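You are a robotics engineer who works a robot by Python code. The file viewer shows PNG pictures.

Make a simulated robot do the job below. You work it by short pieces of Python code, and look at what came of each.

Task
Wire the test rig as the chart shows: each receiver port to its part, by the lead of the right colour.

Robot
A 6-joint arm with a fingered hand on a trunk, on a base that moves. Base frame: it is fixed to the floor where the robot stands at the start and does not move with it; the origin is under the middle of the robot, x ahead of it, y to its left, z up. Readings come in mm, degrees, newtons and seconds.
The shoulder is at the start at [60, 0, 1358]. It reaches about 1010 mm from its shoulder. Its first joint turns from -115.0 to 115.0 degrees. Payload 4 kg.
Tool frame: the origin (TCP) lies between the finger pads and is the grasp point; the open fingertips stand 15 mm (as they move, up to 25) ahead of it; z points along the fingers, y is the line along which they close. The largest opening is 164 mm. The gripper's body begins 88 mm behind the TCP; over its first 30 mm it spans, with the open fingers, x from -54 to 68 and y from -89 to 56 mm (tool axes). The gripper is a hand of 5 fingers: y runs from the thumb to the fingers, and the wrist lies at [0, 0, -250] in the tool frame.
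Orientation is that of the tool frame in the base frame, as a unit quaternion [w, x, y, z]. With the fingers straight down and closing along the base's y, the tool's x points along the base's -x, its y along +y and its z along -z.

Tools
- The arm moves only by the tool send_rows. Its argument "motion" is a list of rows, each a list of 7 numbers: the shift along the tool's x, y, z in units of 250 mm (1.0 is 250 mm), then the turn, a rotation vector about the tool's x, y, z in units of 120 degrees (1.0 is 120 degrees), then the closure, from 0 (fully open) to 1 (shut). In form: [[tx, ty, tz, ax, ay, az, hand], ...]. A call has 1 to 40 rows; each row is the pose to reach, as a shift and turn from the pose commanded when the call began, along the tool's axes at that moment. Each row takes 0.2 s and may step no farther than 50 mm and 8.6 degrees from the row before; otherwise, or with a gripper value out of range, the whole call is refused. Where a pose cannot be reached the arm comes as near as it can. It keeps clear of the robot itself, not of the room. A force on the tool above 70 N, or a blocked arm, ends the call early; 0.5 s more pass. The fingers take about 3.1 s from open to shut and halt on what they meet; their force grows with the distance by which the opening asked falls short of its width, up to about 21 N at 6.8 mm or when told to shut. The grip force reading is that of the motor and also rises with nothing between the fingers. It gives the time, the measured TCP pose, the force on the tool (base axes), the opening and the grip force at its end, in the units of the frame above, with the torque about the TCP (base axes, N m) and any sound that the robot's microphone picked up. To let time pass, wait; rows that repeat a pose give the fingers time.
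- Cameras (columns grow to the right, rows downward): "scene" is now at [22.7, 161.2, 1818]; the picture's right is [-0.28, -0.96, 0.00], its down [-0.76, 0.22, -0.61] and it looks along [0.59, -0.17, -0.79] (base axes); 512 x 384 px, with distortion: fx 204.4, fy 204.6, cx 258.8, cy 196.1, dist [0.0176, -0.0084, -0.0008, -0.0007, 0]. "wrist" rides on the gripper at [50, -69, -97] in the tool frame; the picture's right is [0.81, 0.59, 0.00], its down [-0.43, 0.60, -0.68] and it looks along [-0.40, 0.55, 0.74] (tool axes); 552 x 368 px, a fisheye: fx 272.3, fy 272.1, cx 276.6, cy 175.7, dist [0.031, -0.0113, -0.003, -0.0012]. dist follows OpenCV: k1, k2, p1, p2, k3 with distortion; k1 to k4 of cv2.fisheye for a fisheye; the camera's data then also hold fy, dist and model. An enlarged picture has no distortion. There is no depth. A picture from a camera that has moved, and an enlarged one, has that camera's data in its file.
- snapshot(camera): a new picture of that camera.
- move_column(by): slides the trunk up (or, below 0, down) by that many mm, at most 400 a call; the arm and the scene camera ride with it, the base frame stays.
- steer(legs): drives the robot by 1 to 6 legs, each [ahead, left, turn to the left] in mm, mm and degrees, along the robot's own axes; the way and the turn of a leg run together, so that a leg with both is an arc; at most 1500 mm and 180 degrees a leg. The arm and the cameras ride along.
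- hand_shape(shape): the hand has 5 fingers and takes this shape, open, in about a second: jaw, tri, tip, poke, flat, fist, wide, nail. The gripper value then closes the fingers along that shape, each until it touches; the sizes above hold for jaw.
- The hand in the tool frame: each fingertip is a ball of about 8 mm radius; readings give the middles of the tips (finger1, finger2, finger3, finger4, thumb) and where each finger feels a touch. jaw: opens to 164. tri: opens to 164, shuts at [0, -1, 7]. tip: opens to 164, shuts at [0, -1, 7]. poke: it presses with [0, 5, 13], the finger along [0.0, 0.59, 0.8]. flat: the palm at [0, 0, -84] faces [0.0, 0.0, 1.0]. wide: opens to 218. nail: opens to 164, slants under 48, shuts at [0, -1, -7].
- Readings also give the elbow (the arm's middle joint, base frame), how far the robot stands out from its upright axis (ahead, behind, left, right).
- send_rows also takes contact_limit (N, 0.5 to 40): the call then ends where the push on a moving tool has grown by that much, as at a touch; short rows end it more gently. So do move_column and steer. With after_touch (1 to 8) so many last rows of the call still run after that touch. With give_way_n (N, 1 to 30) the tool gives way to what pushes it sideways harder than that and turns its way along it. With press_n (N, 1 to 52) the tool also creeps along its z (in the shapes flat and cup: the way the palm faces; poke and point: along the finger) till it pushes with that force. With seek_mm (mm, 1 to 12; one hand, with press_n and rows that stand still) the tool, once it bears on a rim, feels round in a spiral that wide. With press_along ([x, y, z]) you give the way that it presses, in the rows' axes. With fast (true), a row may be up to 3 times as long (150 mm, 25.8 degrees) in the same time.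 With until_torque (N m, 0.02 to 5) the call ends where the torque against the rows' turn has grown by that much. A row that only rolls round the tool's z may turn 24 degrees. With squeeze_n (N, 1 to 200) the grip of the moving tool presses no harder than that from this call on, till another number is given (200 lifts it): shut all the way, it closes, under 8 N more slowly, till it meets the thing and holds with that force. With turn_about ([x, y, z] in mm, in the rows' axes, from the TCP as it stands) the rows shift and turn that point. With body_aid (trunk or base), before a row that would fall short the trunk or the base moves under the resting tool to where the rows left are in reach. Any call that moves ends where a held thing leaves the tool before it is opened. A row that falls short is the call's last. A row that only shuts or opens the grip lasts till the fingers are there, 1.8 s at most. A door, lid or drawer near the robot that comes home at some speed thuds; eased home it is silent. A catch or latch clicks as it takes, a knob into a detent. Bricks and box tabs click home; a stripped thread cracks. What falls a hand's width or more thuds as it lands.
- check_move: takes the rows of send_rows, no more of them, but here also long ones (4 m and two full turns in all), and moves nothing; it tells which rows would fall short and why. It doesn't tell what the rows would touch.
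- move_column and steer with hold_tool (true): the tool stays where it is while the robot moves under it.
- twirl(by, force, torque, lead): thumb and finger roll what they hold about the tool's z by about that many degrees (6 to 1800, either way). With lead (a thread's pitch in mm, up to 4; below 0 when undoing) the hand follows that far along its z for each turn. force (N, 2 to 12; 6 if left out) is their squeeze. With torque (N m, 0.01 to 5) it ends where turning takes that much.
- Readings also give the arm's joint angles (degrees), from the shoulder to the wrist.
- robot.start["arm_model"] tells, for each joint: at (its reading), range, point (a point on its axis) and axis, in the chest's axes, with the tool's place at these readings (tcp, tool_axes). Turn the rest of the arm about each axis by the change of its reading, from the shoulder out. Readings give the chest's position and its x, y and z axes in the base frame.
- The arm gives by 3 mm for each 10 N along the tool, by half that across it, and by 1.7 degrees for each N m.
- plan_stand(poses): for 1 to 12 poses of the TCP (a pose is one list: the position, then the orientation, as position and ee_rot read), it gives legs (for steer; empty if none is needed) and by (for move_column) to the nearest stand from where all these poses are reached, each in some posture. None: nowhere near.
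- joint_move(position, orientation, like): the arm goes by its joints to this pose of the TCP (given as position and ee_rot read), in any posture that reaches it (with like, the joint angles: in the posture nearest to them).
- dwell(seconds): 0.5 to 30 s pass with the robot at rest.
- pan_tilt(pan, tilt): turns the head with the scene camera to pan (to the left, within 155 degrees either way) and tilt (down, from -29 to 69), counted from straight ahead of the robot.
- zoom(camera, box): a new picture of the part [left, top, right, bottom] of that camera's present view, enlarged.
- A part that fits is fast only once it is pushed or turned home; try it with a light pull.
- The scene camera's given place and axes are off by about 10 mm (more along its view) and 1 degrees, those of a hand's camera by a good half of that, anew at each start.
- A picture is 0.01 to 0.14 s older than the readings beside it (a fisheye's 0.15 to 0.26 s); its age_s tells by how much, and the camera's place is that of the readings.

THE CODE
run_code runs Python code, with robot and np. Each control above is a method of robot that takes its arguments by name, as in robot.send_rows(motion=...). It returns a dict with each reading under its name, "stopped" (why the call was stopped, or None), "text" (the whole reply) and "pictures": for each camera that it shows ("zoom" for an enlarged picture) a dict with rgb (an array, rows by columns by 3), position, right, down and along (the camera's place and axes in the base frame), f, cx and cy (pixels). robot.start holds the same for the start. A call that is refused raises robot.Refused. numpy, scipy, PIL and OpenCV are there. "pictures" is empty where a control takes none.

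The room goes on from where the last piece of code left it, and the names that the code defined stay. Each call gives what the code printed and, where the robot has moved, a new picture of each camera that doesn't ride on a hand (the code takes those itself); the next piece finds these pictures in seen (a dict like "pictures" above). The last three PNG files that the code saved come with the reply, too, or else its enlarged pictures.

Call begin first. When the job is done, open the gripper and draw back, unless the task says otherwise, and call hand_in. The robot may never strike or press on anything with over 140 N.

Request:
begin()

```text
The code runs in /workdir/runs/start0.
t: 0.0
position: [402.2, -291.9, 1044.8]
ee_rot: [-0.001, -0.001, 1.0, 0.0]
wrist_force: [-0.3, 0.1, -0.5]
torque: [-0.01, -0.01, 0.0]
finger_gap: 163.8
finger_force: 0.1
shape: jaw
fingertips: [[85.1, -27.9, 7.3], [53.0, 72.8, 7.0], [-52.7, 73.5, 7.0], [-85.4, -28.3, 6.5], [0.5, -90.7, 6.9]]
joint angles: [40.6, 32.7, 0.0, 119.1, 0.0, 28.2, -130.6]
elbow: [228.8, -144.8, 1635.7]
trunk travel left (down, up): [-886.0, 104.0]
robot x, y, heading: [-1.7, 0.1, -0.1]
stands out: [499.0, 308.0, 308.0, 391.0]
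chest position: [1.8, 0.0, 1357.9]
chest axes: [[1.0, 0.0, -0.0011], [0.0, 1.0, 0.0004], [0.0011, -0.0004, 1.0]]
head pan, tilt: [-16.3, 52.2]
at 0 s; pictures: scene
```

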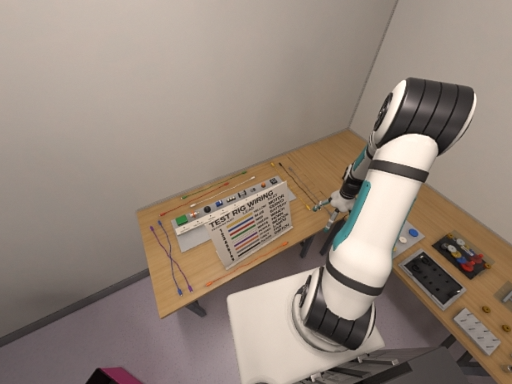

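```python
print(robot.start.keys())
print(robot.start['arm_model'])
from PIL import Image
def save(p,name): Image.fromarray(p['rgb']).save(name)
r=robot.zoom(camera='scene',box=[130,140,340,310])
save(r['pictures']['zoom'],'a.png')
print({k:v for k,v in r['pictures']['zoom'].items() if k!='rgb'}, r['pictures']['zoom']['rgb'].shape)
r=robot.zoom(camera='scene',box=[200,185,300,270])
save(r['pictures']['zoom'],'b.png')
r=robot.snapshot(camera='wrist')
save(r['pictures']['wrist'],'c.png')
print({k:v for k,v in r['pictures']['wrist'].items() if k!='rgb'})
print(r['text'])
```

```text
dict_keys(['stopped', 'text', 't', 'position', 'ee_rot', 'wrist_force', 'torque', 'finger_gap', 'finger_force', 'shape', 'fingertips', 'joint angles', 'elbow', 'trunk travel left (down, up)', 'robot x, y, heading', 'stands out', 'chest position', 'chest axes', 'head pan, tilt', 'pictures', 'arm_model'])
{'at': [40.56, 32.69, 0.0, 119.13, -0.01, 28.17, -130.56], 'range': [[-112.0, 112.0], [-18.0, 155.0], [0.0, 0.0], [2.0, 147.0], [-164.0, 164.0], [-81.0, 81.0], [-172.0, 172.0]], 'point': [[58.7, 0.4, -99.6], [58.6, 0.5, 0.4], [101.9, -36.7, 89.5], [227.9, -144.6, 276.5], [300.5, -206.7, 180.9], [399.4, -291.2, -61.2], [399.5, -291.2, -131.2]], 'axis': [[0.0011, -0.0004, -1.0], [0.6502, 0.7597, 0.0004], [0.0, 0.0, 0.0], [0.6502, 0.7597, 0.0004], [0.3597, -0.3074, -0.881], [0.6501, 0.7598, 0.0003], [0.0011, -0.0005, -1.0]], 'slides': [False, False, False, False, False, False, False], 'tcp': [399.7, -291.3, -311.3], 'tool_axes': [[-1.0, -0.0001, -0.0011], [-0.0001, 1.0, -0.0005], [0.0011, -0.0005, -1.0]]}
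{'position': array([  22.7,  161.2, 1818. ]), 'right': array([-0.2808, -0.9598,  0.    ]), 'down': array([-0.7588,  0.222 , -0.6123]), 'along': array([ 0.5877, -0.1719, -0.7906]), 'f': 463.8, 'cx': 309.0, 'cy': 126.7, 'age_s': 0.038} (384, 512, 3)
{'position': array([ 351.1, -361.7, 1142.3]), 'right': array([-0.808 ,  0.5892,  0.001 ]), 'down': array([0.4342, 0.5944, 0.6769]), 'along': array([ 0.3983,  0.5474, -0.7361]), 'f': 272.3, 'cx': 276.6, 'cy': 175.7, 'fy': 272.1, 'dist': array([ 0.031 , -0.0113, -0.003 , -0.0012]), 'model': 'fisheye', 'age_s': 0.183}
taken
at 0 s; pictures: a.png, b.png, c.png
```

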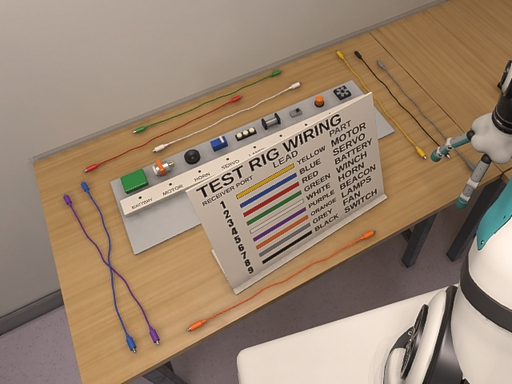

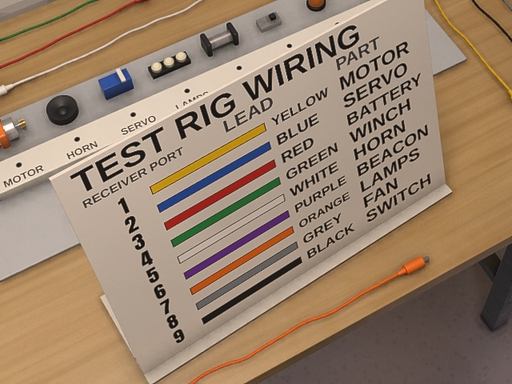

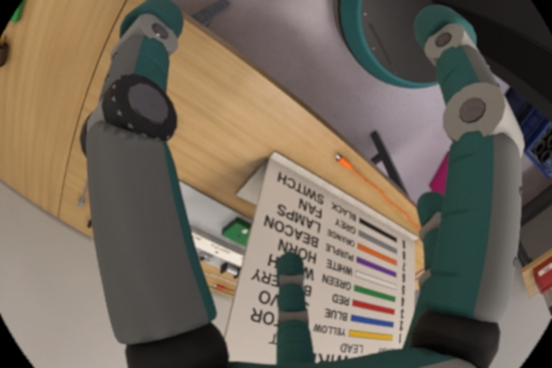

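```python
import cv2, time
def zoom(cam,box,name):
    r=robot.zoom(camera=cam,box=box); p=r['pictures']['zoom']; save(p,name); return p
z1=zoom('scene',[140,255,225,318],'a.png')
z2=zoom('scene',[145,185,230,249],'b.png')
z3=zoom('scene',[230,155,330,230],'c.png')
```

```text
at 0 s; pictures: a.png, b.png, c.png
```

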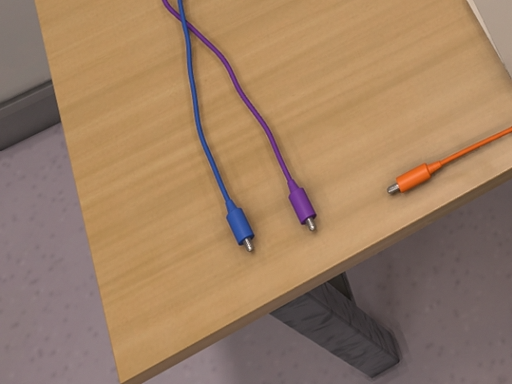

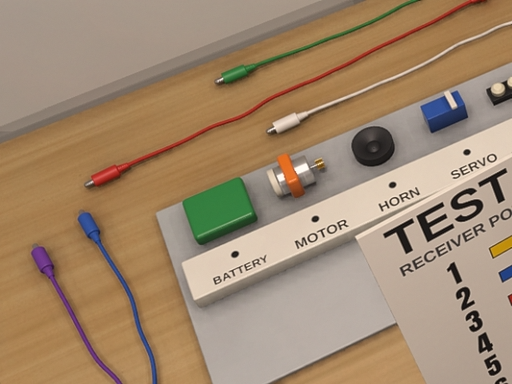

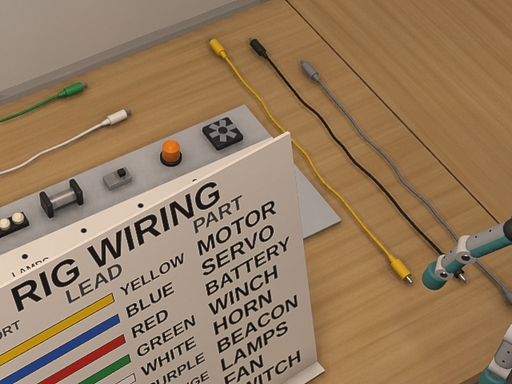

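```python
from scipy.spatial.transform import Rotation as Rot
np.set_printoptions(precision=2,suppress=True,linewidth=150)
def camR(p): return np.array([p['right'],p['down'],p['along']],float).T
def Kof(p): return np.array([[p['f'],0,p['cx']],[0,p.get('fy',p['f']),p['cy']],[0,0,1.]])
def ray(p,u,v):
    pt=np.array([[[u,v]]],float)
    if p.get('model')=='fisheye': x,y=cv2.fisheye.undistortPoints(pt,Kof(p),np.array(p['dist'],float))[0,0]
    elif 'dist' in p: x,y=cv2.undistortPoints(pt,Kof(p),np.array(p['dist'],float))[0,0]
    else: x,y=(u-p['cx'])/p['f'],(v-p['cy'])/p['f']
    d=camR(p)@np.array([x,y,1.]); return np.array(p['position'],float),d/np.linalg.norm(d)
def onz(p,u,v,z):
    o,d=ray(p,u,v); return o+d*(z-o[2])/d[2]
def proj(p,P):
    c=(np.atleast_2d(np.array(P,float))-p['position'])@camR(p)
    if p.get('model')=='fisheye': uv=cv2.fisheye.projectPoints(c[None],np.zeros(3),np.zeros(3),Kof(p),np.array(p['dist'],float))[0][0]
    elif 'dist' in p: uv=cv2.projectPoints(c,np.zeros(3),np.zeros(3),Kof(p),np.array(p['dist'],float))[0][:,0]
    else: uv=c[:,:2]/c[:,2:]*p['f']+[p['cx'],p['cy']]
    return uv[0] if np.ndim(P)==1 else uv
def tri(rays):
    A=np.zeros((3,3));b=np.zeros(3)
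    for o,d in rays:
        M=np.eye(3)-np.outer(d,d);A+=M;b+=M@o
    P=np.linalg.solve(A,b)
    return P,[float(np.linalg.norm(np.cross(P-o,d))) for o,d in rays]
w=robot.snapshot(camera='wrist')['pictures']['wrist']
zs=zoom('scene',[200,185,300,270],'a.png')
print(tri([ray(zs,427,259),ray(w,337,157)]))
print(tri([ray(zs,451,191),ray(w,274,153)]))
s0=robot.start['pictures']['scene']
print({k:v for k,v in s0.items() if k!='rgb'})
wz=zoom('wrist',[180,130,400,330],'b.png')
print({k:v for k,v in wz.items() if k!='rgb'},wz['rgb'].shape)
```

```text
(array([ 422.56, -111.83,  835.23]), [1.3567961125105454, 1.3567961125104977])
(array([ 494.51, -171.33,  835.81]), [0.41751556627885716, 0.41751556627901953])
{'position': array([  22.7,  161.2, 1818. ]), 'right': array([-0.28, -0.96,  0.  ]), 'down': array([-0.76,  0.22, -0.61]), 'along': array([ 0.59, -0.17, -0.79]), 'f': 204.4, 'cx': 258.8, 'cy': 196.1, 'fy': 204.6, 'dist': array([ 0.02, -0.01, -0.  , -0.  ,  0.  ]), 'model': 'radial', 'age_s': 0.038}
{'position': array([ 351.1, -361.7, 1142.3]), 'right': array([-0.81,  0.59,  0.  ]), 'down': array([0.43, 0.59, 0.68]), 'along': array([ 0.4 ,  0.55, -0.74]), 'f': 576.8, 'cx': 238.0, 'cy': 131.6, 'age_s': 0.183} (552, 552, 3)
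at 0 s; pictures: a.png, b.png
```

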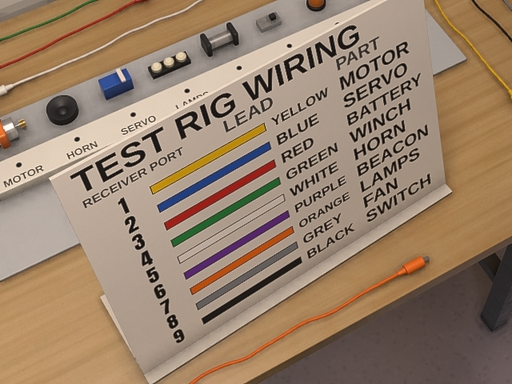

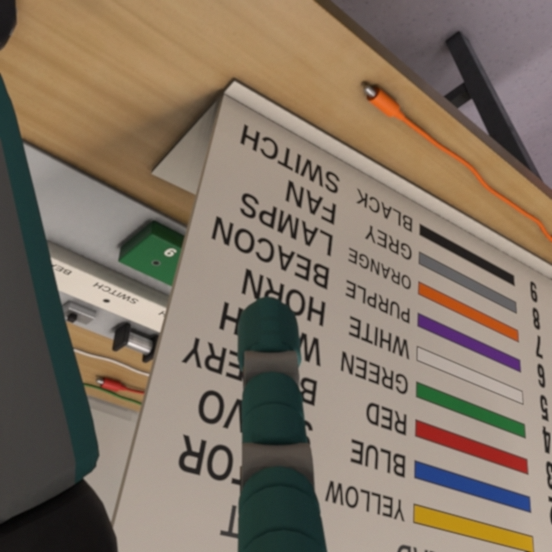

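```python
za=zoom('scene',[130,140,340,310],'a.png')
T=830
for n,(u,v) in dict(tab_fl=(121,384),tab_bl=(32,158),rig_fl=(135,254),rig_bl=(111,180),rig_br=(352,81),rig_fr=(395,130),chart_fl=(236,293),chart_fr=(386,196),
  purple1=(68,200),purple2=(153,335),blue1=(86,188),blue2=(131,343),or1=(197,325),or2=(368,235),red1=(92,168),red2=(236,99),gr1=(140,129),gr2=(275,74),wh1=(162,148),wh2=(294,86),
  y1=(340,55),y2=(420,153),bk1=(359,56),gy1=(382,66)).items():
    print(n,onz(za,u,v,T+4))
print(tri([ray(zs,424,2),ray(wz,115,540)]))
for z in (950,1000,1030,1060): print(z,onz(za,187,186,z),onz(za,373,94,z))
print(robot.check_move(motion=[[0,0,-0.6,0,0,0,0]])['text'])
```

```text
tab_fl [266.95 457.47 834.  ]
tab_bl [855.63 653.62 834.  ]
rig_fl [520.29 416.9  834.  ]
rig_bl [731.73 462.19 834.  ]
rig_br [ 880.26 -219.81  834.  ]
rig_fr [ 679.03 -269.92  834.  ]
chart_fl [373.21 218.45 834.  ]
chart_fr [ 499.82 -171.31  834.  ]
purple1 [703.21 562.53 834.  ]
purple2 [337.92 392.64 834.  ]
blue1 [725.45 521.28 834.  ]
blue2 [335.04 435.5  834.  ]
or1 [332.26 305.93 834.  ]
or2 [417.74 -94.04 834.  ]
red1 [781.27 506.93 834.  ]
red2 [906.46 116.71 834.  ]
gr1 [873.56 383.05 834.  ]
gr2 [970.51 -11.8  834.  ]
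wh1 [794.13 332.47 834.  ]
wh2 [908.55 -52.91 834.  ]
y1 [ 992.98 -221.08  834.  ]
y2 [ 591.97 -302.61  834.  ]
bk1 [ 972.6  -275.17  834.  ]
gy1 [ 913.   -326.35  834.  ]
(array([ 587.46, -142.1 , 1079.01]), [7.0479383624856355, 7.047938362485727])
950 [586.67 270.04 950.  ] [ 722.33 -210.41  950.  ]
1000 [ 554.18  263.77 1000.  ] [ 682.03 -189.01 1000.  ]
1030 [ 534.69  260.01 1030.  ] [ 657.85 -176.16 1030.  ]
1060 [ 515.2   256.25 1060.  ] [ 633.67 -163.32 1060.  ]
every row is in reach
fingertips at the last pose, as now bent (base frame): [[316.0, -320.0, 1189.0], [348.0, -219.0, 1189.0], [454.0, -219.0, 1189.0], [486.0, -320.0, 1189.0], [401.0, -382.0, 1189.0]]
at 0 s; pictures: scene, a.png
```

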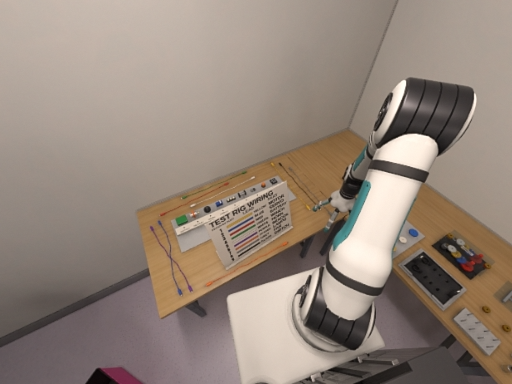

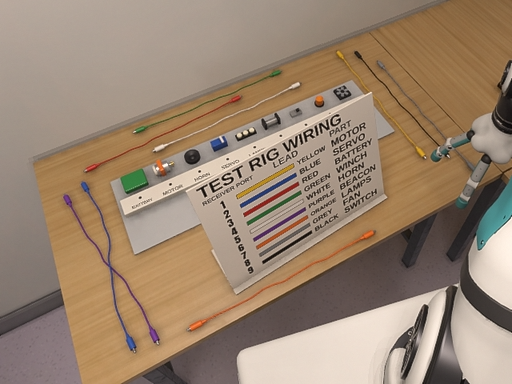

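```python
S={'r':robot.start}
def upd(r):
    if 'position' in r: S['r']=r
    return r
def q2R(q): return Rot.from_quat([q[1],q[2],q[3],q[0]]).as_matrix()
def R2q(R):
    x,y,z,w=Rot.from_matrix(R).as_quat(); return [float(w),float(x),float(y),float(z)]
def pose(): return np.array(S['r']['position'],float),q2R(S['r']['ee_rot'])
G={'g':0.0}
def mkrows(p1,R1,g=None,step=40,astep=7,nmin=1,p0=None,R0=None):
    if p0 is None: p0,R0=pose()
    if g is None: g=G['g']
    d=R0.T@(np.array(p1,float)-p0); rv=Rot.from_matrix(R0.T@R1).as_rotvec(degrees=True)
    n=int(max(nmin,np.ceil(np.linalg.norm(d)/step),np.ceil(np.linalg.norm(rv)/astep)))
    return [[*map(float,d*k/n/250),*map(float,rv*k/n/120),float(g)] for k in range(1,n+1)]
def brief(r):
    print('t',r.get('t'),'pos',r.get('position'),'F',r.get('wrist_force'),'gap',r.get('finger_gap'),'ff',r.get('finger_force'),'J',r.get('joint angles'),'STOP' if r.get('stopped') else '',r.get('stopped') or '')
def go(p1,R1=None,g=None,step=40,astep=7,nmin=1,quiet=False,**kw):
    if R1 is None: R1=pose()[1]
    if g is not None: G['g']=g
    rows=mkrows(p1,R1,None,step,astep,nmin)
    while len(rows)>40:
        r=upd(robot.send_rows(motion=rows[:40],**kw))
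        if r['stopped']: brief(r); return r
        rows=mkrows(p1,R1,None,step,astep,1)
    r=upd(robot.send_rows(motion=rows,**kw))
    if not quiet or r['stopped']: brief(r)
    return r
def chk(p1,R1):
    r=robot.check_move(motion=mkrows(p1,R1,step=60,astep=12)); return r['text']
def snap(cam,name=None):
    p=robot.snapshot(camera=cam)['pictures'][cam]
    if name: save(p,name)
    return p
r=upd(robot.move_column(by=100)); print(r['text'])
r=upd(robot.hand_shape(shape='tip')); print(r['text'])
s1=snap('scene')
zoom('scene',[280,140,400,260],'a.png')
snap('wrist','b.png')
```

```text
t: 1.8
position: [401.2, -292.9, 1144.4]
ee_rot: [-0.001, -0.001, 1.0, 0.0]
wrist_force: [0.1, -0.4, 0.1]
torque: [-0.01, 0.03, -0.04]
finger_gap: 163.8
finger_force: 0.0
shape: jaw
fingertips: [[85.1, -27.9, 7.3], [53.0, 72.8, 7.0], [-52.7, 73.5, 7.0], [-85.4, -28.3, 6.5], [0.5, -90.7, 6.9]]
joint angles: [40.6, 32.7, 0.0, 119.0, -0.1, 28.3, -130.5]
elbow: [229.9, -148.3, 1733.2]
trunk travel left (down, up): [-986.0, 4.0]
robot x, y, heading: [-1.7, 0.1, -0.1]
stands out: [499.0, 308.0, 308.0, 391.0]
chest position: [0.8, -0.6, 1456.7]
chest axes: [[1.0, 0.0, -0.0012], [0.0, 1.0, 0.0004], [0.0012, -0.0004, 1.0]]
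head pan, tilt: [-16.3, 52.2]
t: 2.7
position: [401.1, -292.8, 1144.9]
ee_rot: [-0.001, -0.001, 1.0, 0.0]
wrist_force: [-0.3, -0.9, 1.1]
torque: [0.02, 0.02, 0.04]
finger_gap: 163.8
finger_force: 0.1
shape: tip
fingertips: [[110.2, -36.0, -7.5], [53.0, 72.8, 7.0], [-52.7, 73.5, 7.0], [-110.0, -35.9, -7.1], [0.5, -90.7, 6.9]]
joint angles: [40.6, 32.7, 0.0, 119.0, -0.1, 28.3, -130.5]
elbow: [229.9, -148.3, 1733.2]
trunk travel left (down, up): [-986.0, 4.0]
robot x, y, heading: [-1.7, 0.1, -0.1]
stands out: [526.0, 308.0, 308.0, 391.0]
chest position: [0.6, -0.5, 1456.7]
chest axes: [[1.0, 0.0, -0.0011], [0.0, 1.0, 0.0004], [0.0011, -0.0004, 1.0]]
head pan, tilt: [-16.3, 52.2]
at 3 s; pictures: scene, a.png, b.png
```

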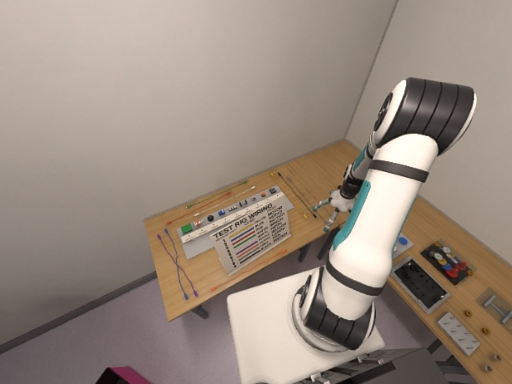

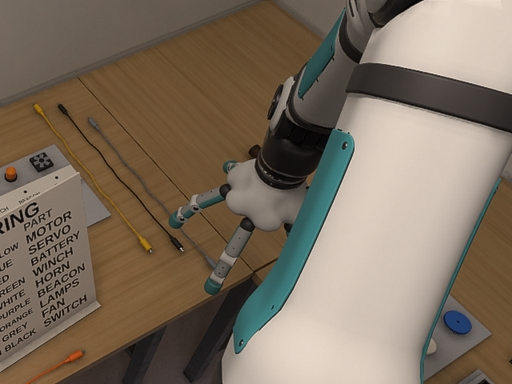

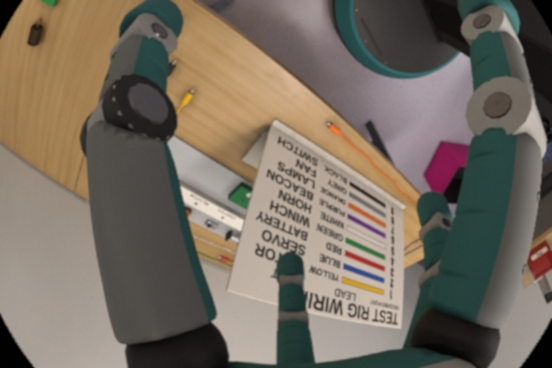

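```python
def grip(g,n=1,**kw):
    G['g']=g
    return upd(robot.send_rows(motion=[[0,0,0,0,0,0,float(g)]]*n,**kw))
FT={}
for sh in ['tip','tri','nail','jaw']:
    upd(robot.hand_shape(shape=sh)); FT[sh]=[]
    print(sh)
    for g in [0.3,0.6,0.75,0.85,0.92,1.0]:
        r=grip(g,2); FT[sh].append((g,r['finger_gap'],r['fingertips']))
        print(g,r['finger_gap'],r['finger_force'],r['fingertips'])
        if g==0.85:
            wimg=snap('wrist'); zz=robot.zoom(camera='scene',box=[305,175,365,235])['pictures']['zoom']
            a=cv2.resize(zz['rgb'],(368,368)); Image.fromarray(np.hstack([wimg['rgb'],a])).save(f'sh_{sh}.png')
    grip(0,2)
```

```text
tip
0.3 115.3 0.0 [[111.7, -36.6, -9.0], [38.4, 53.1, 6.8], [-38.4, 53.2, 6.5], [-110.8, -35.3, -8.9], [-0.5, -66.2, 6.8]]
0.6 64.6 0.1 [[112.5, -35.7, -9.7], [23.8, 32.6, 6.7], [-23.8, 33.2, 6.9], [-112.0, -36.7, -9.1], [-0.3, -40.2, 6.9]]
0.75 41.5 0.1 [[111.1, -35.3, -8.7], [16.3, 22.0, 5.9], [-17.4, 23.7, 7.1], [-108.8, -35.7, -7.5], [-0.4, -28.7, 5.8]]
0.85 24.0 0.1 [[108.1, -34.4, -7.1], [12.1, 16.2, 7.4], [-10.7, 16.0, 6.4], [-112.2, -35.6, -11.1], [0.1, -19.1, 6.8]]
0.92 12.2 0.2 [[109.1, -34.7, -8.1], [7.7, 11.0, 5.6], [-8.5, 11.5, 6.9], [-112.4, -37.8, -10.7], [-0.3, -14.7, 7.0]]
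1.0 0.0 21.0 [[104.7, -33.2, -3.5], [5.9, 6.1, 7.8], [-5.8, 5.3, 9.1], [-106.4, -35.1, -5.1], [0.2, -2.4, 4.9]]
tri
0.3 114.5 0.0 [[113.6, -36.1, -10.7], [37.4, 52.6, 5.4], [-37.5, 51.8, 5.7], [-111.2, -36.0, -8.6], [-0.9, -66.1, 7.2]]
0.6 66.4 0.0 [[109.2, -35.8, -6.5], [24.2, 33.3, 5.7], [-23.8, 33.5, 5.8], [-109.8, -35.9, -7.6], [0.0, -41.3, 5.4]]
0.75 41.3 0.0 [[112.2, -35.7, -10.3], [17.5, 23.9, 6.0], [-16.4, 22.7, 6.8], [-113.4, -36.2, -10.4], [0.0, -27.7, 6.7]]
0.85 24.0 0.1 [[112.7, -35.9, -11.4], [12.2, 16.5, 7.0], [-12.3, 16.7, 6.2], [-113.1, -36.6, -11.5], [0.9, -20.3, 7.0]]
0.92 12.3 0.1 [[111.0, -36.0, -10.5], [8.3, 9.5, 6.4], [-8.3, 10.2, 6.0], [-110.8, -35.5, -9.9], [-0.4, -13.3, 5.9]]
1.0 0.3 21.1 [[105.7, -33.8, -4.4], [5.6, 5.0, 9.8], [-6.0, 4.0, 9.9], [-105.9, -34.6, -5.5], [-0.1, -2.7, 5.7]]
nail
0.3 114.6 0.1 [[112.7, -36.0, -11.3], [37.9, 53.1, 7.6], [-38.2, 52.2, 7.4], [-111.3, -36.1, -9.3], [0.1, -64.8, 6.5]]
0.6 66.4 0.0 [[109.0, -36.6, -8.1], [22.5, 31.2, 2.3], [-23.1, 30.6, 2.5], [-111.3, -36.1, -9.3], [0.6, -39.4, 2.5]]
0.75 41.1 0.2 [[110.8, -35.8, -8.8], [17.5, 23.1, -8.0], [-16.3, 22.8, -8.4], [-113.0, -37.7, -10.6], [-0.3, -27.3, -8.0]]
0.85 24.4 0.1 [[110.3, -36.0, -8.3], [11.0, 16.1, -7.9], [-10.7, 15.7, -7.6], [-111.8, -36.3, -7.9], [0.6, -19.8, -8.5]]
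0.92 12.5 0.0 [[110.3, -36.0, -8.3], [9.0, 11.6, -8.2], [-7.8, 12.0, -7.4], [-111.8, -36.3, -7.9], [0.4, -14.3, -6.5]]
1.0 0.1 21.2 [[105.2, -34.0, -4.0], [6.0, 3.6, -7.5], [-6.2, 5.1, -6.1], [-105.7, -33.6, -4.4], [-0.4, -3.4, -6.5]]
jaw
0.3 112.9 0.0 [[61.3, -19.5, 6.5], [37.4, 51.7, 6.3], [-37.9, 52.8, 7.1], [-60.8, -20.2, 6.6], [-0.4, -64.7, 6.6]]
0.6 66.1 0.1 [[37.2, -12.0, 5.1], [23.7, 31.9, 5.6], [-23.4, 33.4, 5.6], [-38.7, -12.0, 7.8], [-1.0, -41.3, 5.5]]
0.75 39.7 0.0 [[25.0, -7.9, 5.8], [16.2, 22.0, 6.4], [-16.0, 21.9, 6.2], [-24.8, -7.7, 6.3], [0.7, -28.2, 6.4]]
0.85 26.1 0.1 [[18.9, -6.2, 6.3], [11.2, 15.9, 5.3], [-12.7, 15.5, 5.8], [-19.5, -5.8, 6.2], [-0.5, -20.5, 6.5]]
0.92 12.7 0.1 [[13.4, -3.8, 7.5], [7.9, 11.3, 6.2], [-7.0, 11.5, 7.4], [-14.0, -3.9, 7.3], [-0.3, -15.0, 6.9]]
1.0 0.0 20.4 [[6.6, -1.8, 10.6], [5.4, 6.8, 9.2], [-4.4, 6.1, 11.3], [-7.9, -2.6, 9.6], [0.2, -7.7, 7.8]]
at 51 s; pictures: scene, sh_tri.png, sh_nail.png, sh_jaw.png
```

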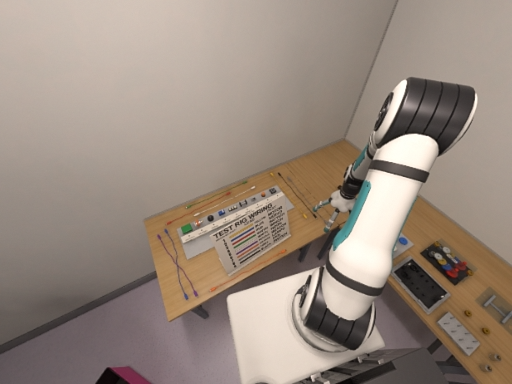

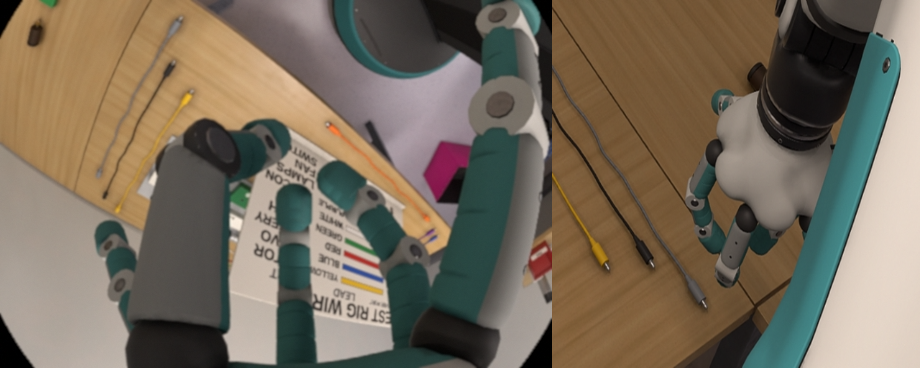

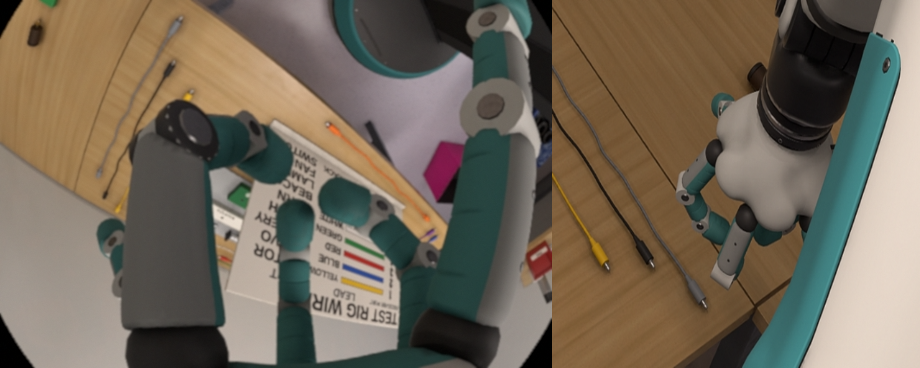

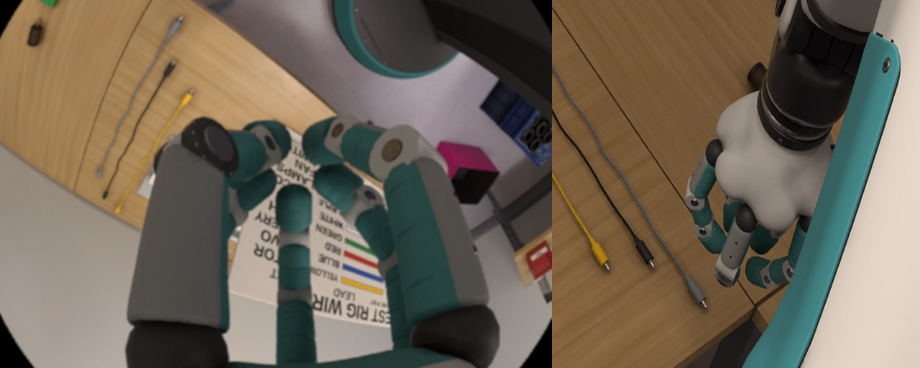

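```python
def Rdown(psi):
    c,s=np.cos(np.radians(psi)),np.sin(np.radians(psi))
    return np.array([[c,s,0],[s,-c,0],[0,0,-1.]]).T
print(Rdown(180), pose()[1])
print(chk([400,-290,1230],Rdown(180)))
go([420,-290,1200],Rdown(180))
print(chk([700,-100,1200],Rdown(-10+360-180)))
go([640,-200,1200],Rdown(190))
w1=snap('wrist','a.png')
```

```text
[[-1.  0.  0.]
 [ 0.  1.  0.]
 [ 0.  0. -1.]] [[-1. -0. -0.]
 [-0.  1. -0.]
 [ 0.  0. -1.]]
every row is in reach
fingertips at the last pose, as now bent (base frame): [[315.0, -317.0, 1224.0], [348.0, -217.0, 1224.0], [453.0, -216.0, 1224.0], [485.0, -317.0, 1224.0], [400.0, -379.0, 1224.0]]
t 52.1 pos [420.7, -289.8, 1202.3] F [0.6, -0.7, 0.7] gap 163.5 ff 0.1 J [38.9, 26.4, 0.0, 117.4, -0.1, 36.2, -128.8]  
every row is in reach
fingertips at the last pose, as now bent (base frame): [[611.0, -113.0, 1194.0], [661.0, -20.0, 1193.0], [765.0, -38.0, 1193.0], [779.0, -143.0, 1193.0], [684.0, -189.0, 1193.0]]
t 54.4 pos [641.0, -202.8, 1202.0] F [0.1, -0.4, -0.2] gap 163.5 ff 0.1 J [19.2, 44.8, 0.0, 84.8, -0.1, 50.2, -119.1]
at 54 s; pictures: scene, a.png
```

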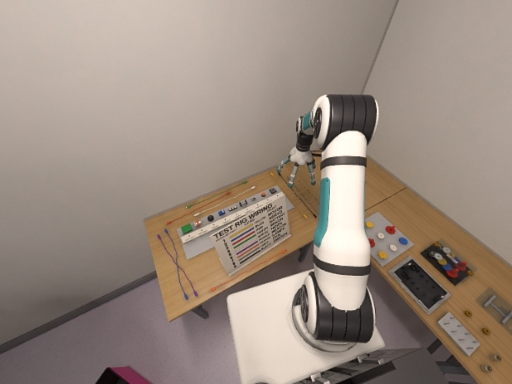

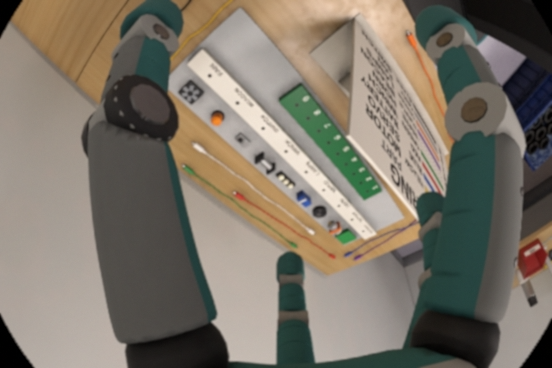

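```python
wa=zoom('wrist',[180,0,440,260],'a.png')
go([690,30,1220],Rdown(150))
w2=snap('wrist','b.png')
wb=zoom('wrist',[170,0,430,260],'c.png')
```

```text
t 56.8 pos [689.4, 33.1, 1221.1] F [-0.1, -0.1, 0.6] gap 163.5 ff 0.1 J [-2.8, 44.9, 0.0, 81.2, 0.4, 53.6, -57.3]
at 57 s; pictures: scene, a.png, b.png, c.png
```

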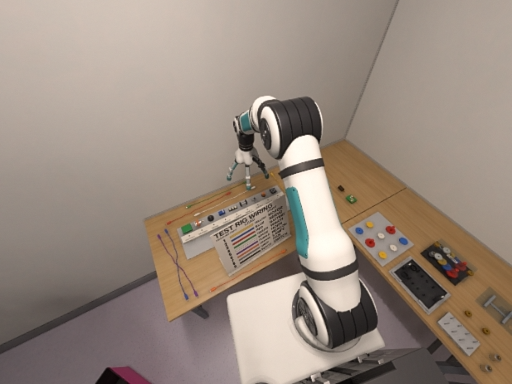

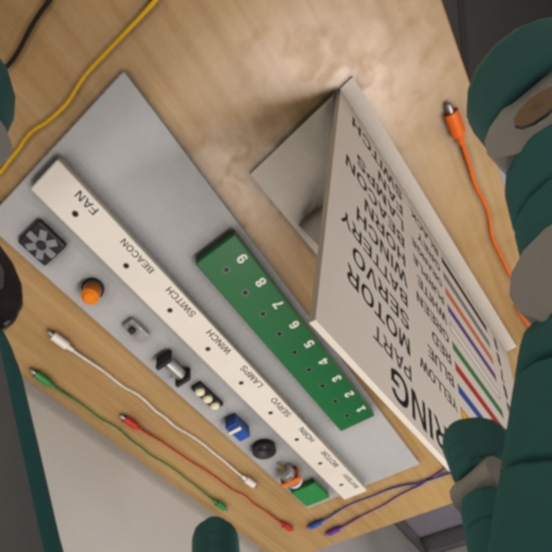

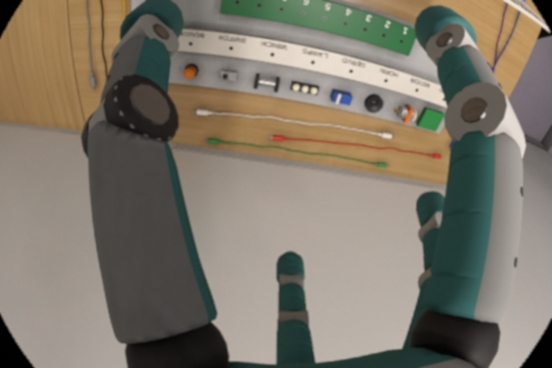

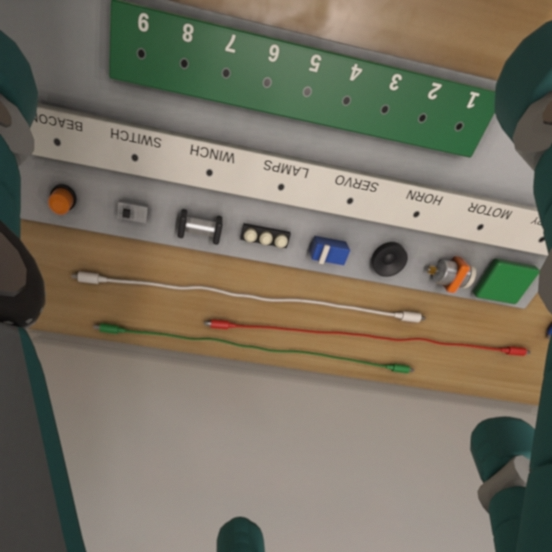

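```python
A={'9':(226,270),'8':(245,293),'7':(263,314),'6':(279,334),'5':(294,352),'4':(309,370),'3':(322,386),'2':(335,401),'1':(347,415),
'BEACON':(126,266),'SWITCH':(170,310),'WINCH':(208,349),'LAMPS':(241,383),'SERVO':(271,413),'HORN':(297,439),'MOTOR':(321,463)}
B={'9':(141,54),'8':(184,63.5),'7':(226,73),'6':(267,83),'5':(307,92),'4':(346.5,101),'3':(385,109.5),'2':(422.5,118),'1':(459,127),
'BEACON':(57,142),'SWITCH':(135,157.5),'WINCH':(209,173),'LAMPS':(281,187),'SERVO':(350,201),'HORN':(416.5,214),'MOTOR':(480,227)}
H0={}
for k in A:
    P,e=tri([ray(wa,*A[k]),ray(wb,*B[k])]); H0[k]=P; print(k,P,np.round(e,1))
print('FAN',onz(wa,75,214,858),'BATT',onz(wb,541,239,858))
for n,uv in dict(footbr=(250,173),footfr=(350,78),footfl=(514,345),rigfr=(125,70),rigfl=(418,464)).items(): print(n,onz(wa,*uv,833))
print('chart top right',tri([ray(wa,311,321),ray(za,373,93)]))
print('white r',tri([ray(wa,60,341),ray(wb,88,277)]), 'green r',tri([ray(wa,42,378),ray(wb,110,328)]))
```

```text
9 [685.4  -36.14 824.04] [6. 6.]
8 [676.39   1.07 825.29] [5.8 5.8]
7 [667.27  38.21 826.03] [6. 6.]
6 [658.98  75.56 826.61] [6. 6.]
5 [650.35 112.86 825.94] [5.8 5.8]
4 [641.12 149.6  828.91] [6. 6.]
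3 [632.55 187.08 828.38] [5.6 5.6]
2 [623.48 224.16 828.79] [5.9 5.9]
1 [614.83 262.11 828.04] [6.2 6.2]
BEACON [787.52 -90.65 822.78] [5.7 5.7]
SWITCH [769.58 -15.93 823.52] [5.9 5.9]
WINCH [751.68  57.92 827.  ] [6.1 6.1]
LAMPS [734.02 132.17 828.41] [5.6 5.6]
SERVO [715.81 205.7  831.09] [6. 6.]
HORN [698.4  280.55 830.33] [5.9 5.9]
MOTOR [680.27 352.5  833.87] [6.5 6.5]
FAN [ 784.11 -174.84  858.  ] BATT [666.55 405.72 858.  ]
footbr [ 615.89 -126.57  833.  ]
footfr [ 510.4  -161.03  833.  ]
footfl [384.14 220.46 833.  ]
rigfr [ 682.06 -251.33  833.  ]
rigfl [528.89 425.75 833.  ]
chart top right (array([ 602.34, -141.24, 1109.43]), [5.5112870789865775, 5.5112870789866575])
white r (array([932.53, -29.13, 808.1 ]), [5.398922357236032, 5.398922357235986]) green r (array([1000.8 ,   16.27,  804.09]), [5.142080955832192, 5.142080955832238])
at 57 s; pictures: none, as the robot has not moved
```

```python
print(repr(wb['right']), wb['right'].tolist(), wb['position'].tolist(), S['r']['position'])
# nominal hand-eye
p,R=pose()
print(R.T@camR(wb), R.T@(wb['position']-p))
def lookpose(target,dist,psi,tilt):
    # tool pose s.t. tool z is tilted by `tilt` so the camera looks more steeply down
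    R=Rdown(psi)
    ax=np.array([0.81,0.59,0]); ax/=np.linalg.norm(ax)
    R=R@Rot.from_rotvec(ax*np.radians(tilt)).as_matrix()
    return R
for t in (20,-20):
    R=lookpose(None,0,150,t); print(t,R@np.array([-0.40,0.55,0.74]))
print(robot.check_move(motion=mkrows([700,60,1100],Rdown(150)))['text'])
```

```text
array([-0.41,  0.91,  0.  ]) [-0.4063, 0.9137, 0.0047] [611.9, -0.9, 1319.0] [689.4, 33.1, 1221.1]
[[ 0.81 -0.43 -0.4 ]
 [ 0.59  0.59  0.55]
 [-0.   -0.68  0.73]] [ 50.25 -67.64 -98.22]
20 [ 0.35  0.16 -0.93]
-20 [ 0.82  0.36 -0.46]
every row is in reach
fingertips at the last pose, as now bent (base frame): [[612.0, 78.0, 1091.0], [691.0, 148.0, 1090.0], [783.0, 96.0, 1091.0], [760.0, -8.0, 1091.0], [656.0, -19.0, 1091.0]]
at 57 s; pictures: scene
```

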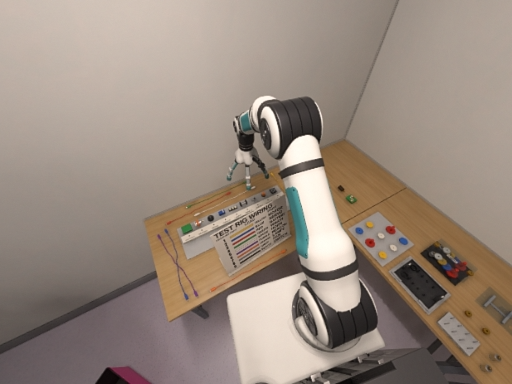

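```python
go([560,420,1220],Rdown(330-0) if False else Rdown(200))
go([330,480,1180],Rdown(290))
w3=snap('wrist','a.png')
s=snap('scene')
zz=zoom('scene',[130,200,330,350],'b.png')
```

```text
t 59.6 pos [561.2, 422.1, 1216.7] F [-0.4, 0.5, 0.6] gap 163.5 ff 0.0 J [-40.3, 49.1, 0.0, 74.4, -0.4, 56.3, -69.1]  
t 63.0 pos [330.3, 476.9, 1179.2] F [0.6, 0.0, -0.5] gap 163.5 ff 0.1 J [-60.3, 38.1, 0.0, 100.8, 0.3, 40.9, -140.1]
at 63 s; pictures: scene, a.png, b.png
```

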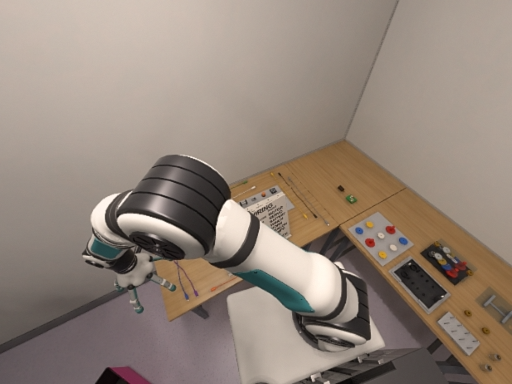

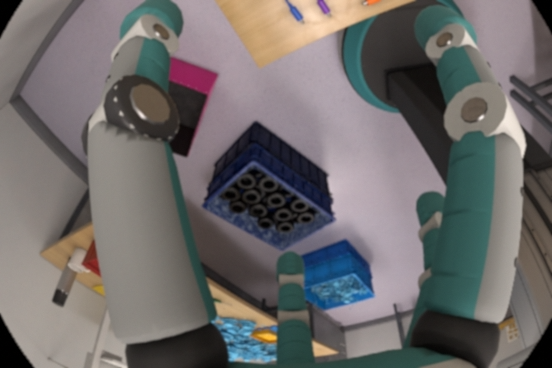

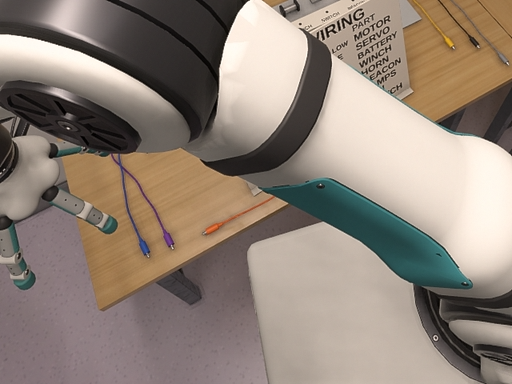

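```python
def ortho(p,x0,x1,y0,y1,z,sc=1.0,grid=100):
    xs=np.arange(x1,x0,-1/sc); ys=np.arange(y1,y0,-1/sc)
    X,Y=np.meshgrid(xs,ys,indexing='ij')
    P=np.stack([X.ravel(),Y.ravel(),np.full(X.size,z)],1)
    uv=proj(p,P).reshape(len(xs),len(ys),2).astype(np.float32)
    c=((P-p['position'])@np.array(p['along'])).reshape(X.shape)
    im=cv2.remap(p['rgb'],uv[...,0],uv[...,1],cv2.INTER_CUBIC); im[c<=1]=0
    im=np.ascontiguousarray(im)
    if grid:
        for x in np.arange(np.ceil(x0/grid)*grid,x1,grid):
            r=int((x1-x)*sc); cv2.line(im,(0,r),(12,r),(255,0,0),1); cv2.putText(im,str(int(x)),(14,r+4),0,0.4,(255,0,0),1)
            for y in np.arange(np.ceil(y0/grid)*grid,y1,grid):
                cv2.drawMarker(im,(int((y1-y)*sc),r),(0,255,255),cv2.MARKER_CROSS,6,1)
        for y in np.arange(np.ceil(y0/grid)*grid,y1,grid):
            c_=int((y1-y)*sc); cv2.putText(im,str(int(y)),(c_-12,12),0,0.4,(255,0,0),1)
    return im
Image.fromarray(ortho(za,200,1100,-500,700,830,0.8)).save('a.png')
Image.fromarray(ortho(s0,-300,1300,-1300,800,830,0.45,200)).save('b.png')
```

```text
at 63 s; pictures: a.png, b.png
```

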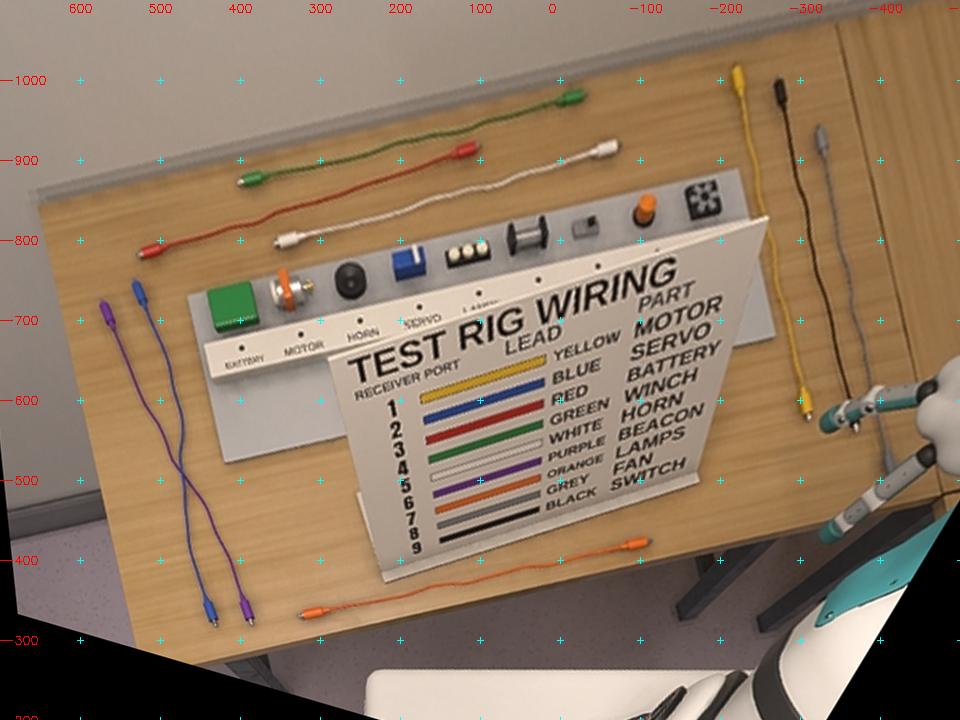

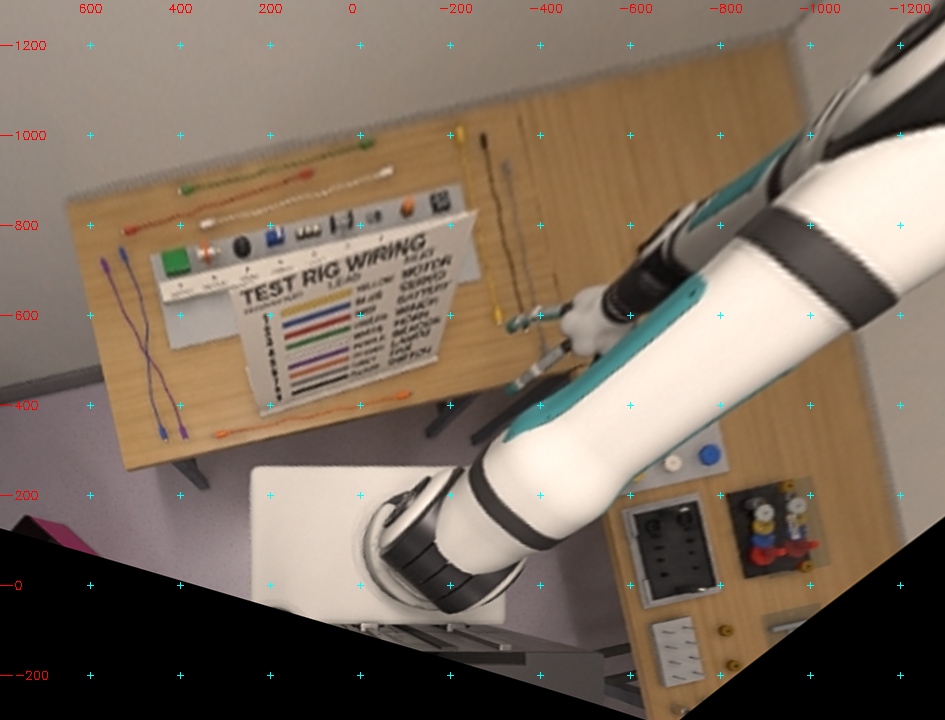

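```python
go([420,330,1220],Rdown(200))
go([520,50,1220],Rdown(170))
r=upd(robot.steer(legs=[[0,0,12.5],[125,-20,0]])); print(r['text'])
r=upd(robot.pan_tilt(pan=-10,tilt=60))
```

```text
t 66.0 pos [418.7, 329.6, 1221.2] F [-0.1, -0.5, -0.6] gap 163.5 ff 0.0 J [-42.5, 26.7, 0.0, 113.0, 0.1, 40.3, -67.6]  
t 68.1 pos [519.3, 46.5, 1218.9] F [-0.7, -0.3, -0.3] gap 163.5 ff 0.1 J [-5.5, 23.9, 0.0, 117.9, 0.5, 38.1, -74.8]  
t: 70.8
position: [622.3, 160.7, 1219.9]
ee_rot: [0.0, -0.017, 1.0, 0.0]
wrist_force: [0.1, 0.6, -0.6]
torque: [0.01, 0.0, -0.01]
finger_gap: 163.5
finger_force: 0.1
shape: jaw
fingertips: [[86.3, -28.6, 4.9], [53.3, 72.4, 6.5], [-53.2, 72.9, 6.7], [-84.8, -27.3, 6.2], [0.2, -90.3, 7.0]]
joint angles: [-5.7, 24.0, 0.0, 117.7, 0.0, 38.2, -74.3]
elbow: [352.1, 73.1, 1762.4]
trunk travel left (down, up): [-985.0, 5.0]
robot x, y, heading: [126.8, 8.4, 12.1]
stands out: [611.0, 348.0, 308.0, 308.0]
chest position: [123.9, 6.8, 1457.6]
chest axes: [[0.9779, 0.2089, -0.0018], [-0.2089, 0.9779, -0.001], [0.0016, 0.0013, 1.0]]
head pan, tilt: [-16.3, 52.2]
at 72 s; pictures: scene
```

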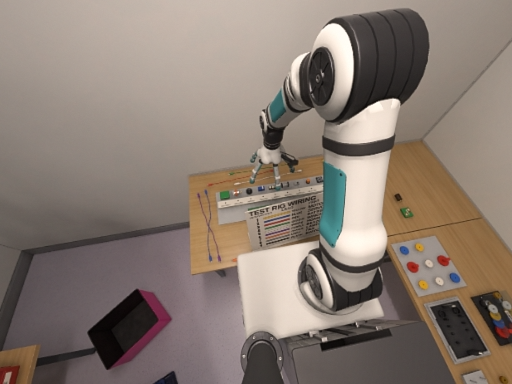

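```python
CAMP=np.array([50,-69,-97.]); CAMA=np.array([-0.40,0.55,0.735])
def aimpose(target,zt,psi,tilt,up=15):
    R=lookpose(None,0,psi,tilt)
    d=R@(CAMA*np.cos(np.radians(up))+np.array([0.434,-0.594,0.677])*np.sin(np.radians(up)))
    cz=zt+(R@CAMP)[2]
    c=np.array(target)-d*(target[2]-cz)/d[2]
    return c-R@CAMP,R
tg=np.array([700,120,850.])
plan=[]
for psi,tilt,zt in [(200,10,1170),(235,15,1170),(265,20,1170),(180,25,1170),(140,25,1170),(100,20,1170),(60,10,1170),(30,20,1170),(-10,25,1170)]:
    p,R=aimpose(tg,zt,psi,tilt); t=chk(p,R); print(psi,tilt,p,p-250*R[:,2],t[:150].replace('\n',' '))
```

```text
200 10 [ 680.47   51.73 1170.  ] [ 692.49   93.45 1416.2 ] every row is in reach fingertips at the last pose, as now bent (base frame): [[610.0, -3.0, 1177.0], [607.0, 100.0, 1159.0], [706.0, 137.0, 1148.0], [
235 15 [ 713.66   80.58 1170.  ] [ 692.67  141.79 1411.48] every row is in reach fingertips at the last pose, as now bent (base frame): [[688.0, -4.0, 1183.0], [626.0, 77.0, 1156.0], [687.0, 162.0, 1140.0], [7
265 20 [ 710.14  111.34 1170.  ] [ 645.68  167.51 1404.92] every row is in reach fingertips at the last pose, as now bent (base frame): [[730.0, 26.0, 1190.0], [638.0, 63.0, 1154.0], [649.0, 166.0, 1133.0], [7
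180 25 [ 708.7   131.73 1170.  ] [ 770.91  217.13 1396.58] every row is in reach fingertips at the last pose, as now bent (base frame): [[626.0, 108.0, 1196.0], [653.0, 200.0, 1152.0], [756.0, 196.0, 1126.0], 
140 25 [ 714.2   123.39 1170.  ] [ 816.75  148.83 1396.58] every row is in reach fingertips at the last pose, as now bent (base frame): [[635.0, 159.0, 1196.0], [715.0, 212.0, 1153.0], [792.0, 143.0, 1126.0], 
100 20 [ 687.96  125.75 1170.  ] [ 764.77   88.17 1404.92] every row is in reach fingertips at the last pose, as now bent (base frame): [[648.0, 205.0, 1190.0], [747.0, 193.0, 1154.0], [763.0, 91.0, 1133.0], [
60 10 [ 671.08  184.85 1170.  ] [ 688.69  145.17 1416.2 ] every row is in reach fingertips at the last pose, as now bent (base frame): [[691.0, 274.0, 1177.0], [760.0, 197.0, 1159.0], [708.0, 106.0, 1148.0], 
30 20 [ 701.28  133.28 1170.  ] [ 692.24   48.25 1404.92] every row is in reach fingertips at the last pose, as now bent (base frame): [[762.0, 199.0, 1190.0], [785.0, 102.0, 1154.0], [694.0, 52.0, 1133.0], [
-10 25 [ 689.4   109.96 1170.  ] [ 613.3    36.66 1396.58] would fall short: row 10, 11, 12, 13, 14, 15 (row 10: joint 6 at its end (1 is at the shoulder); short by 5.0 mm and 6.0 degrees; another posture of t
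at 72 s; pictures: scene
```

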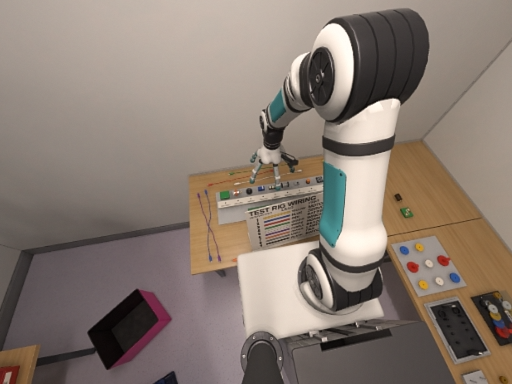

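```python
CV=[]
def calview(box=[170,10,410,250]):
    upd(robot.dwell(seconds=0.5))
    z=robot.zoom(camera='wrist',box=box)['pictures']['zoom']
    z['tool']=pose(); CV.append(z); return z
for psi,tilt,zt in [(200,10,1170),(235,15,1170),(265,20,1170),(180,25,1170),(140,25,1170),(100,20,1170),(60,10,1170),(30,20,1170)]:
    p,R=aimpose(tg,zt,psi,tilt); go(p,R,quiet=True); z=calview()
    p,R=z['tool']; print(psi,p,R.T@(z['position']-p),Rot.from_matrix(R.T@camR(z)).as_rotvec(degrees=True))
def mosaic(ims,nc,name,sz=None):
    ims=[cv2.resize(i,sz) if sz else i for i in ims]
    while len(ims)%nc: ims.append(np.zeros_like(ims[0]))
    Image.fromarray(np.vstack([np.hstack(ims[i:i+nc]) for i in range(0,len(ims),nc)])).save(name)
mosaic([z['rgb'] for z in CV[:4]],2,'a.png'); mosaic([z['rgb'] for z in CV[4:8]],2,'b.png')
```

```text
200 [ 680.5   51.7 1171.9] [ 50.3  -68.84 -98.08] [-41.22 -13.41  34.37]
235 [ 715.6   82.9 1169.6] [ 51.7  -70.61 -97.32] [-41.3  -13.35  34.28]
265 [ 708.4  111.  1169.5] [ 49.18 -71.08 -97.32] [-41.01 -13.38  34.3 ]
180 [ 709.8  130.2 1169.7] [ 51.36 -67.59 -96.99] [-41.18 -13.3   34.36]
140 [ 714.2  123.9 1169.4] [ 51.23 -70.76 -96.92] [-41.17 -13.25  34.26]
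100 [ 688.1  125.7 1169.4] [ 50.85 -69.93 -99.17] [-41.28 -13.35  34.28]
60 [ 672.5  185.4 1170.2] [ 49.58 -71.19 -97.39] [-41.23 -13.34  34.16]
30 [ 698.3  133.2 1171.4] [ 51.06 -69.8  -97.5 ] [-41.15 -13.51  34.52]
at 90 s; pictures: scene, a.png, b.png
```

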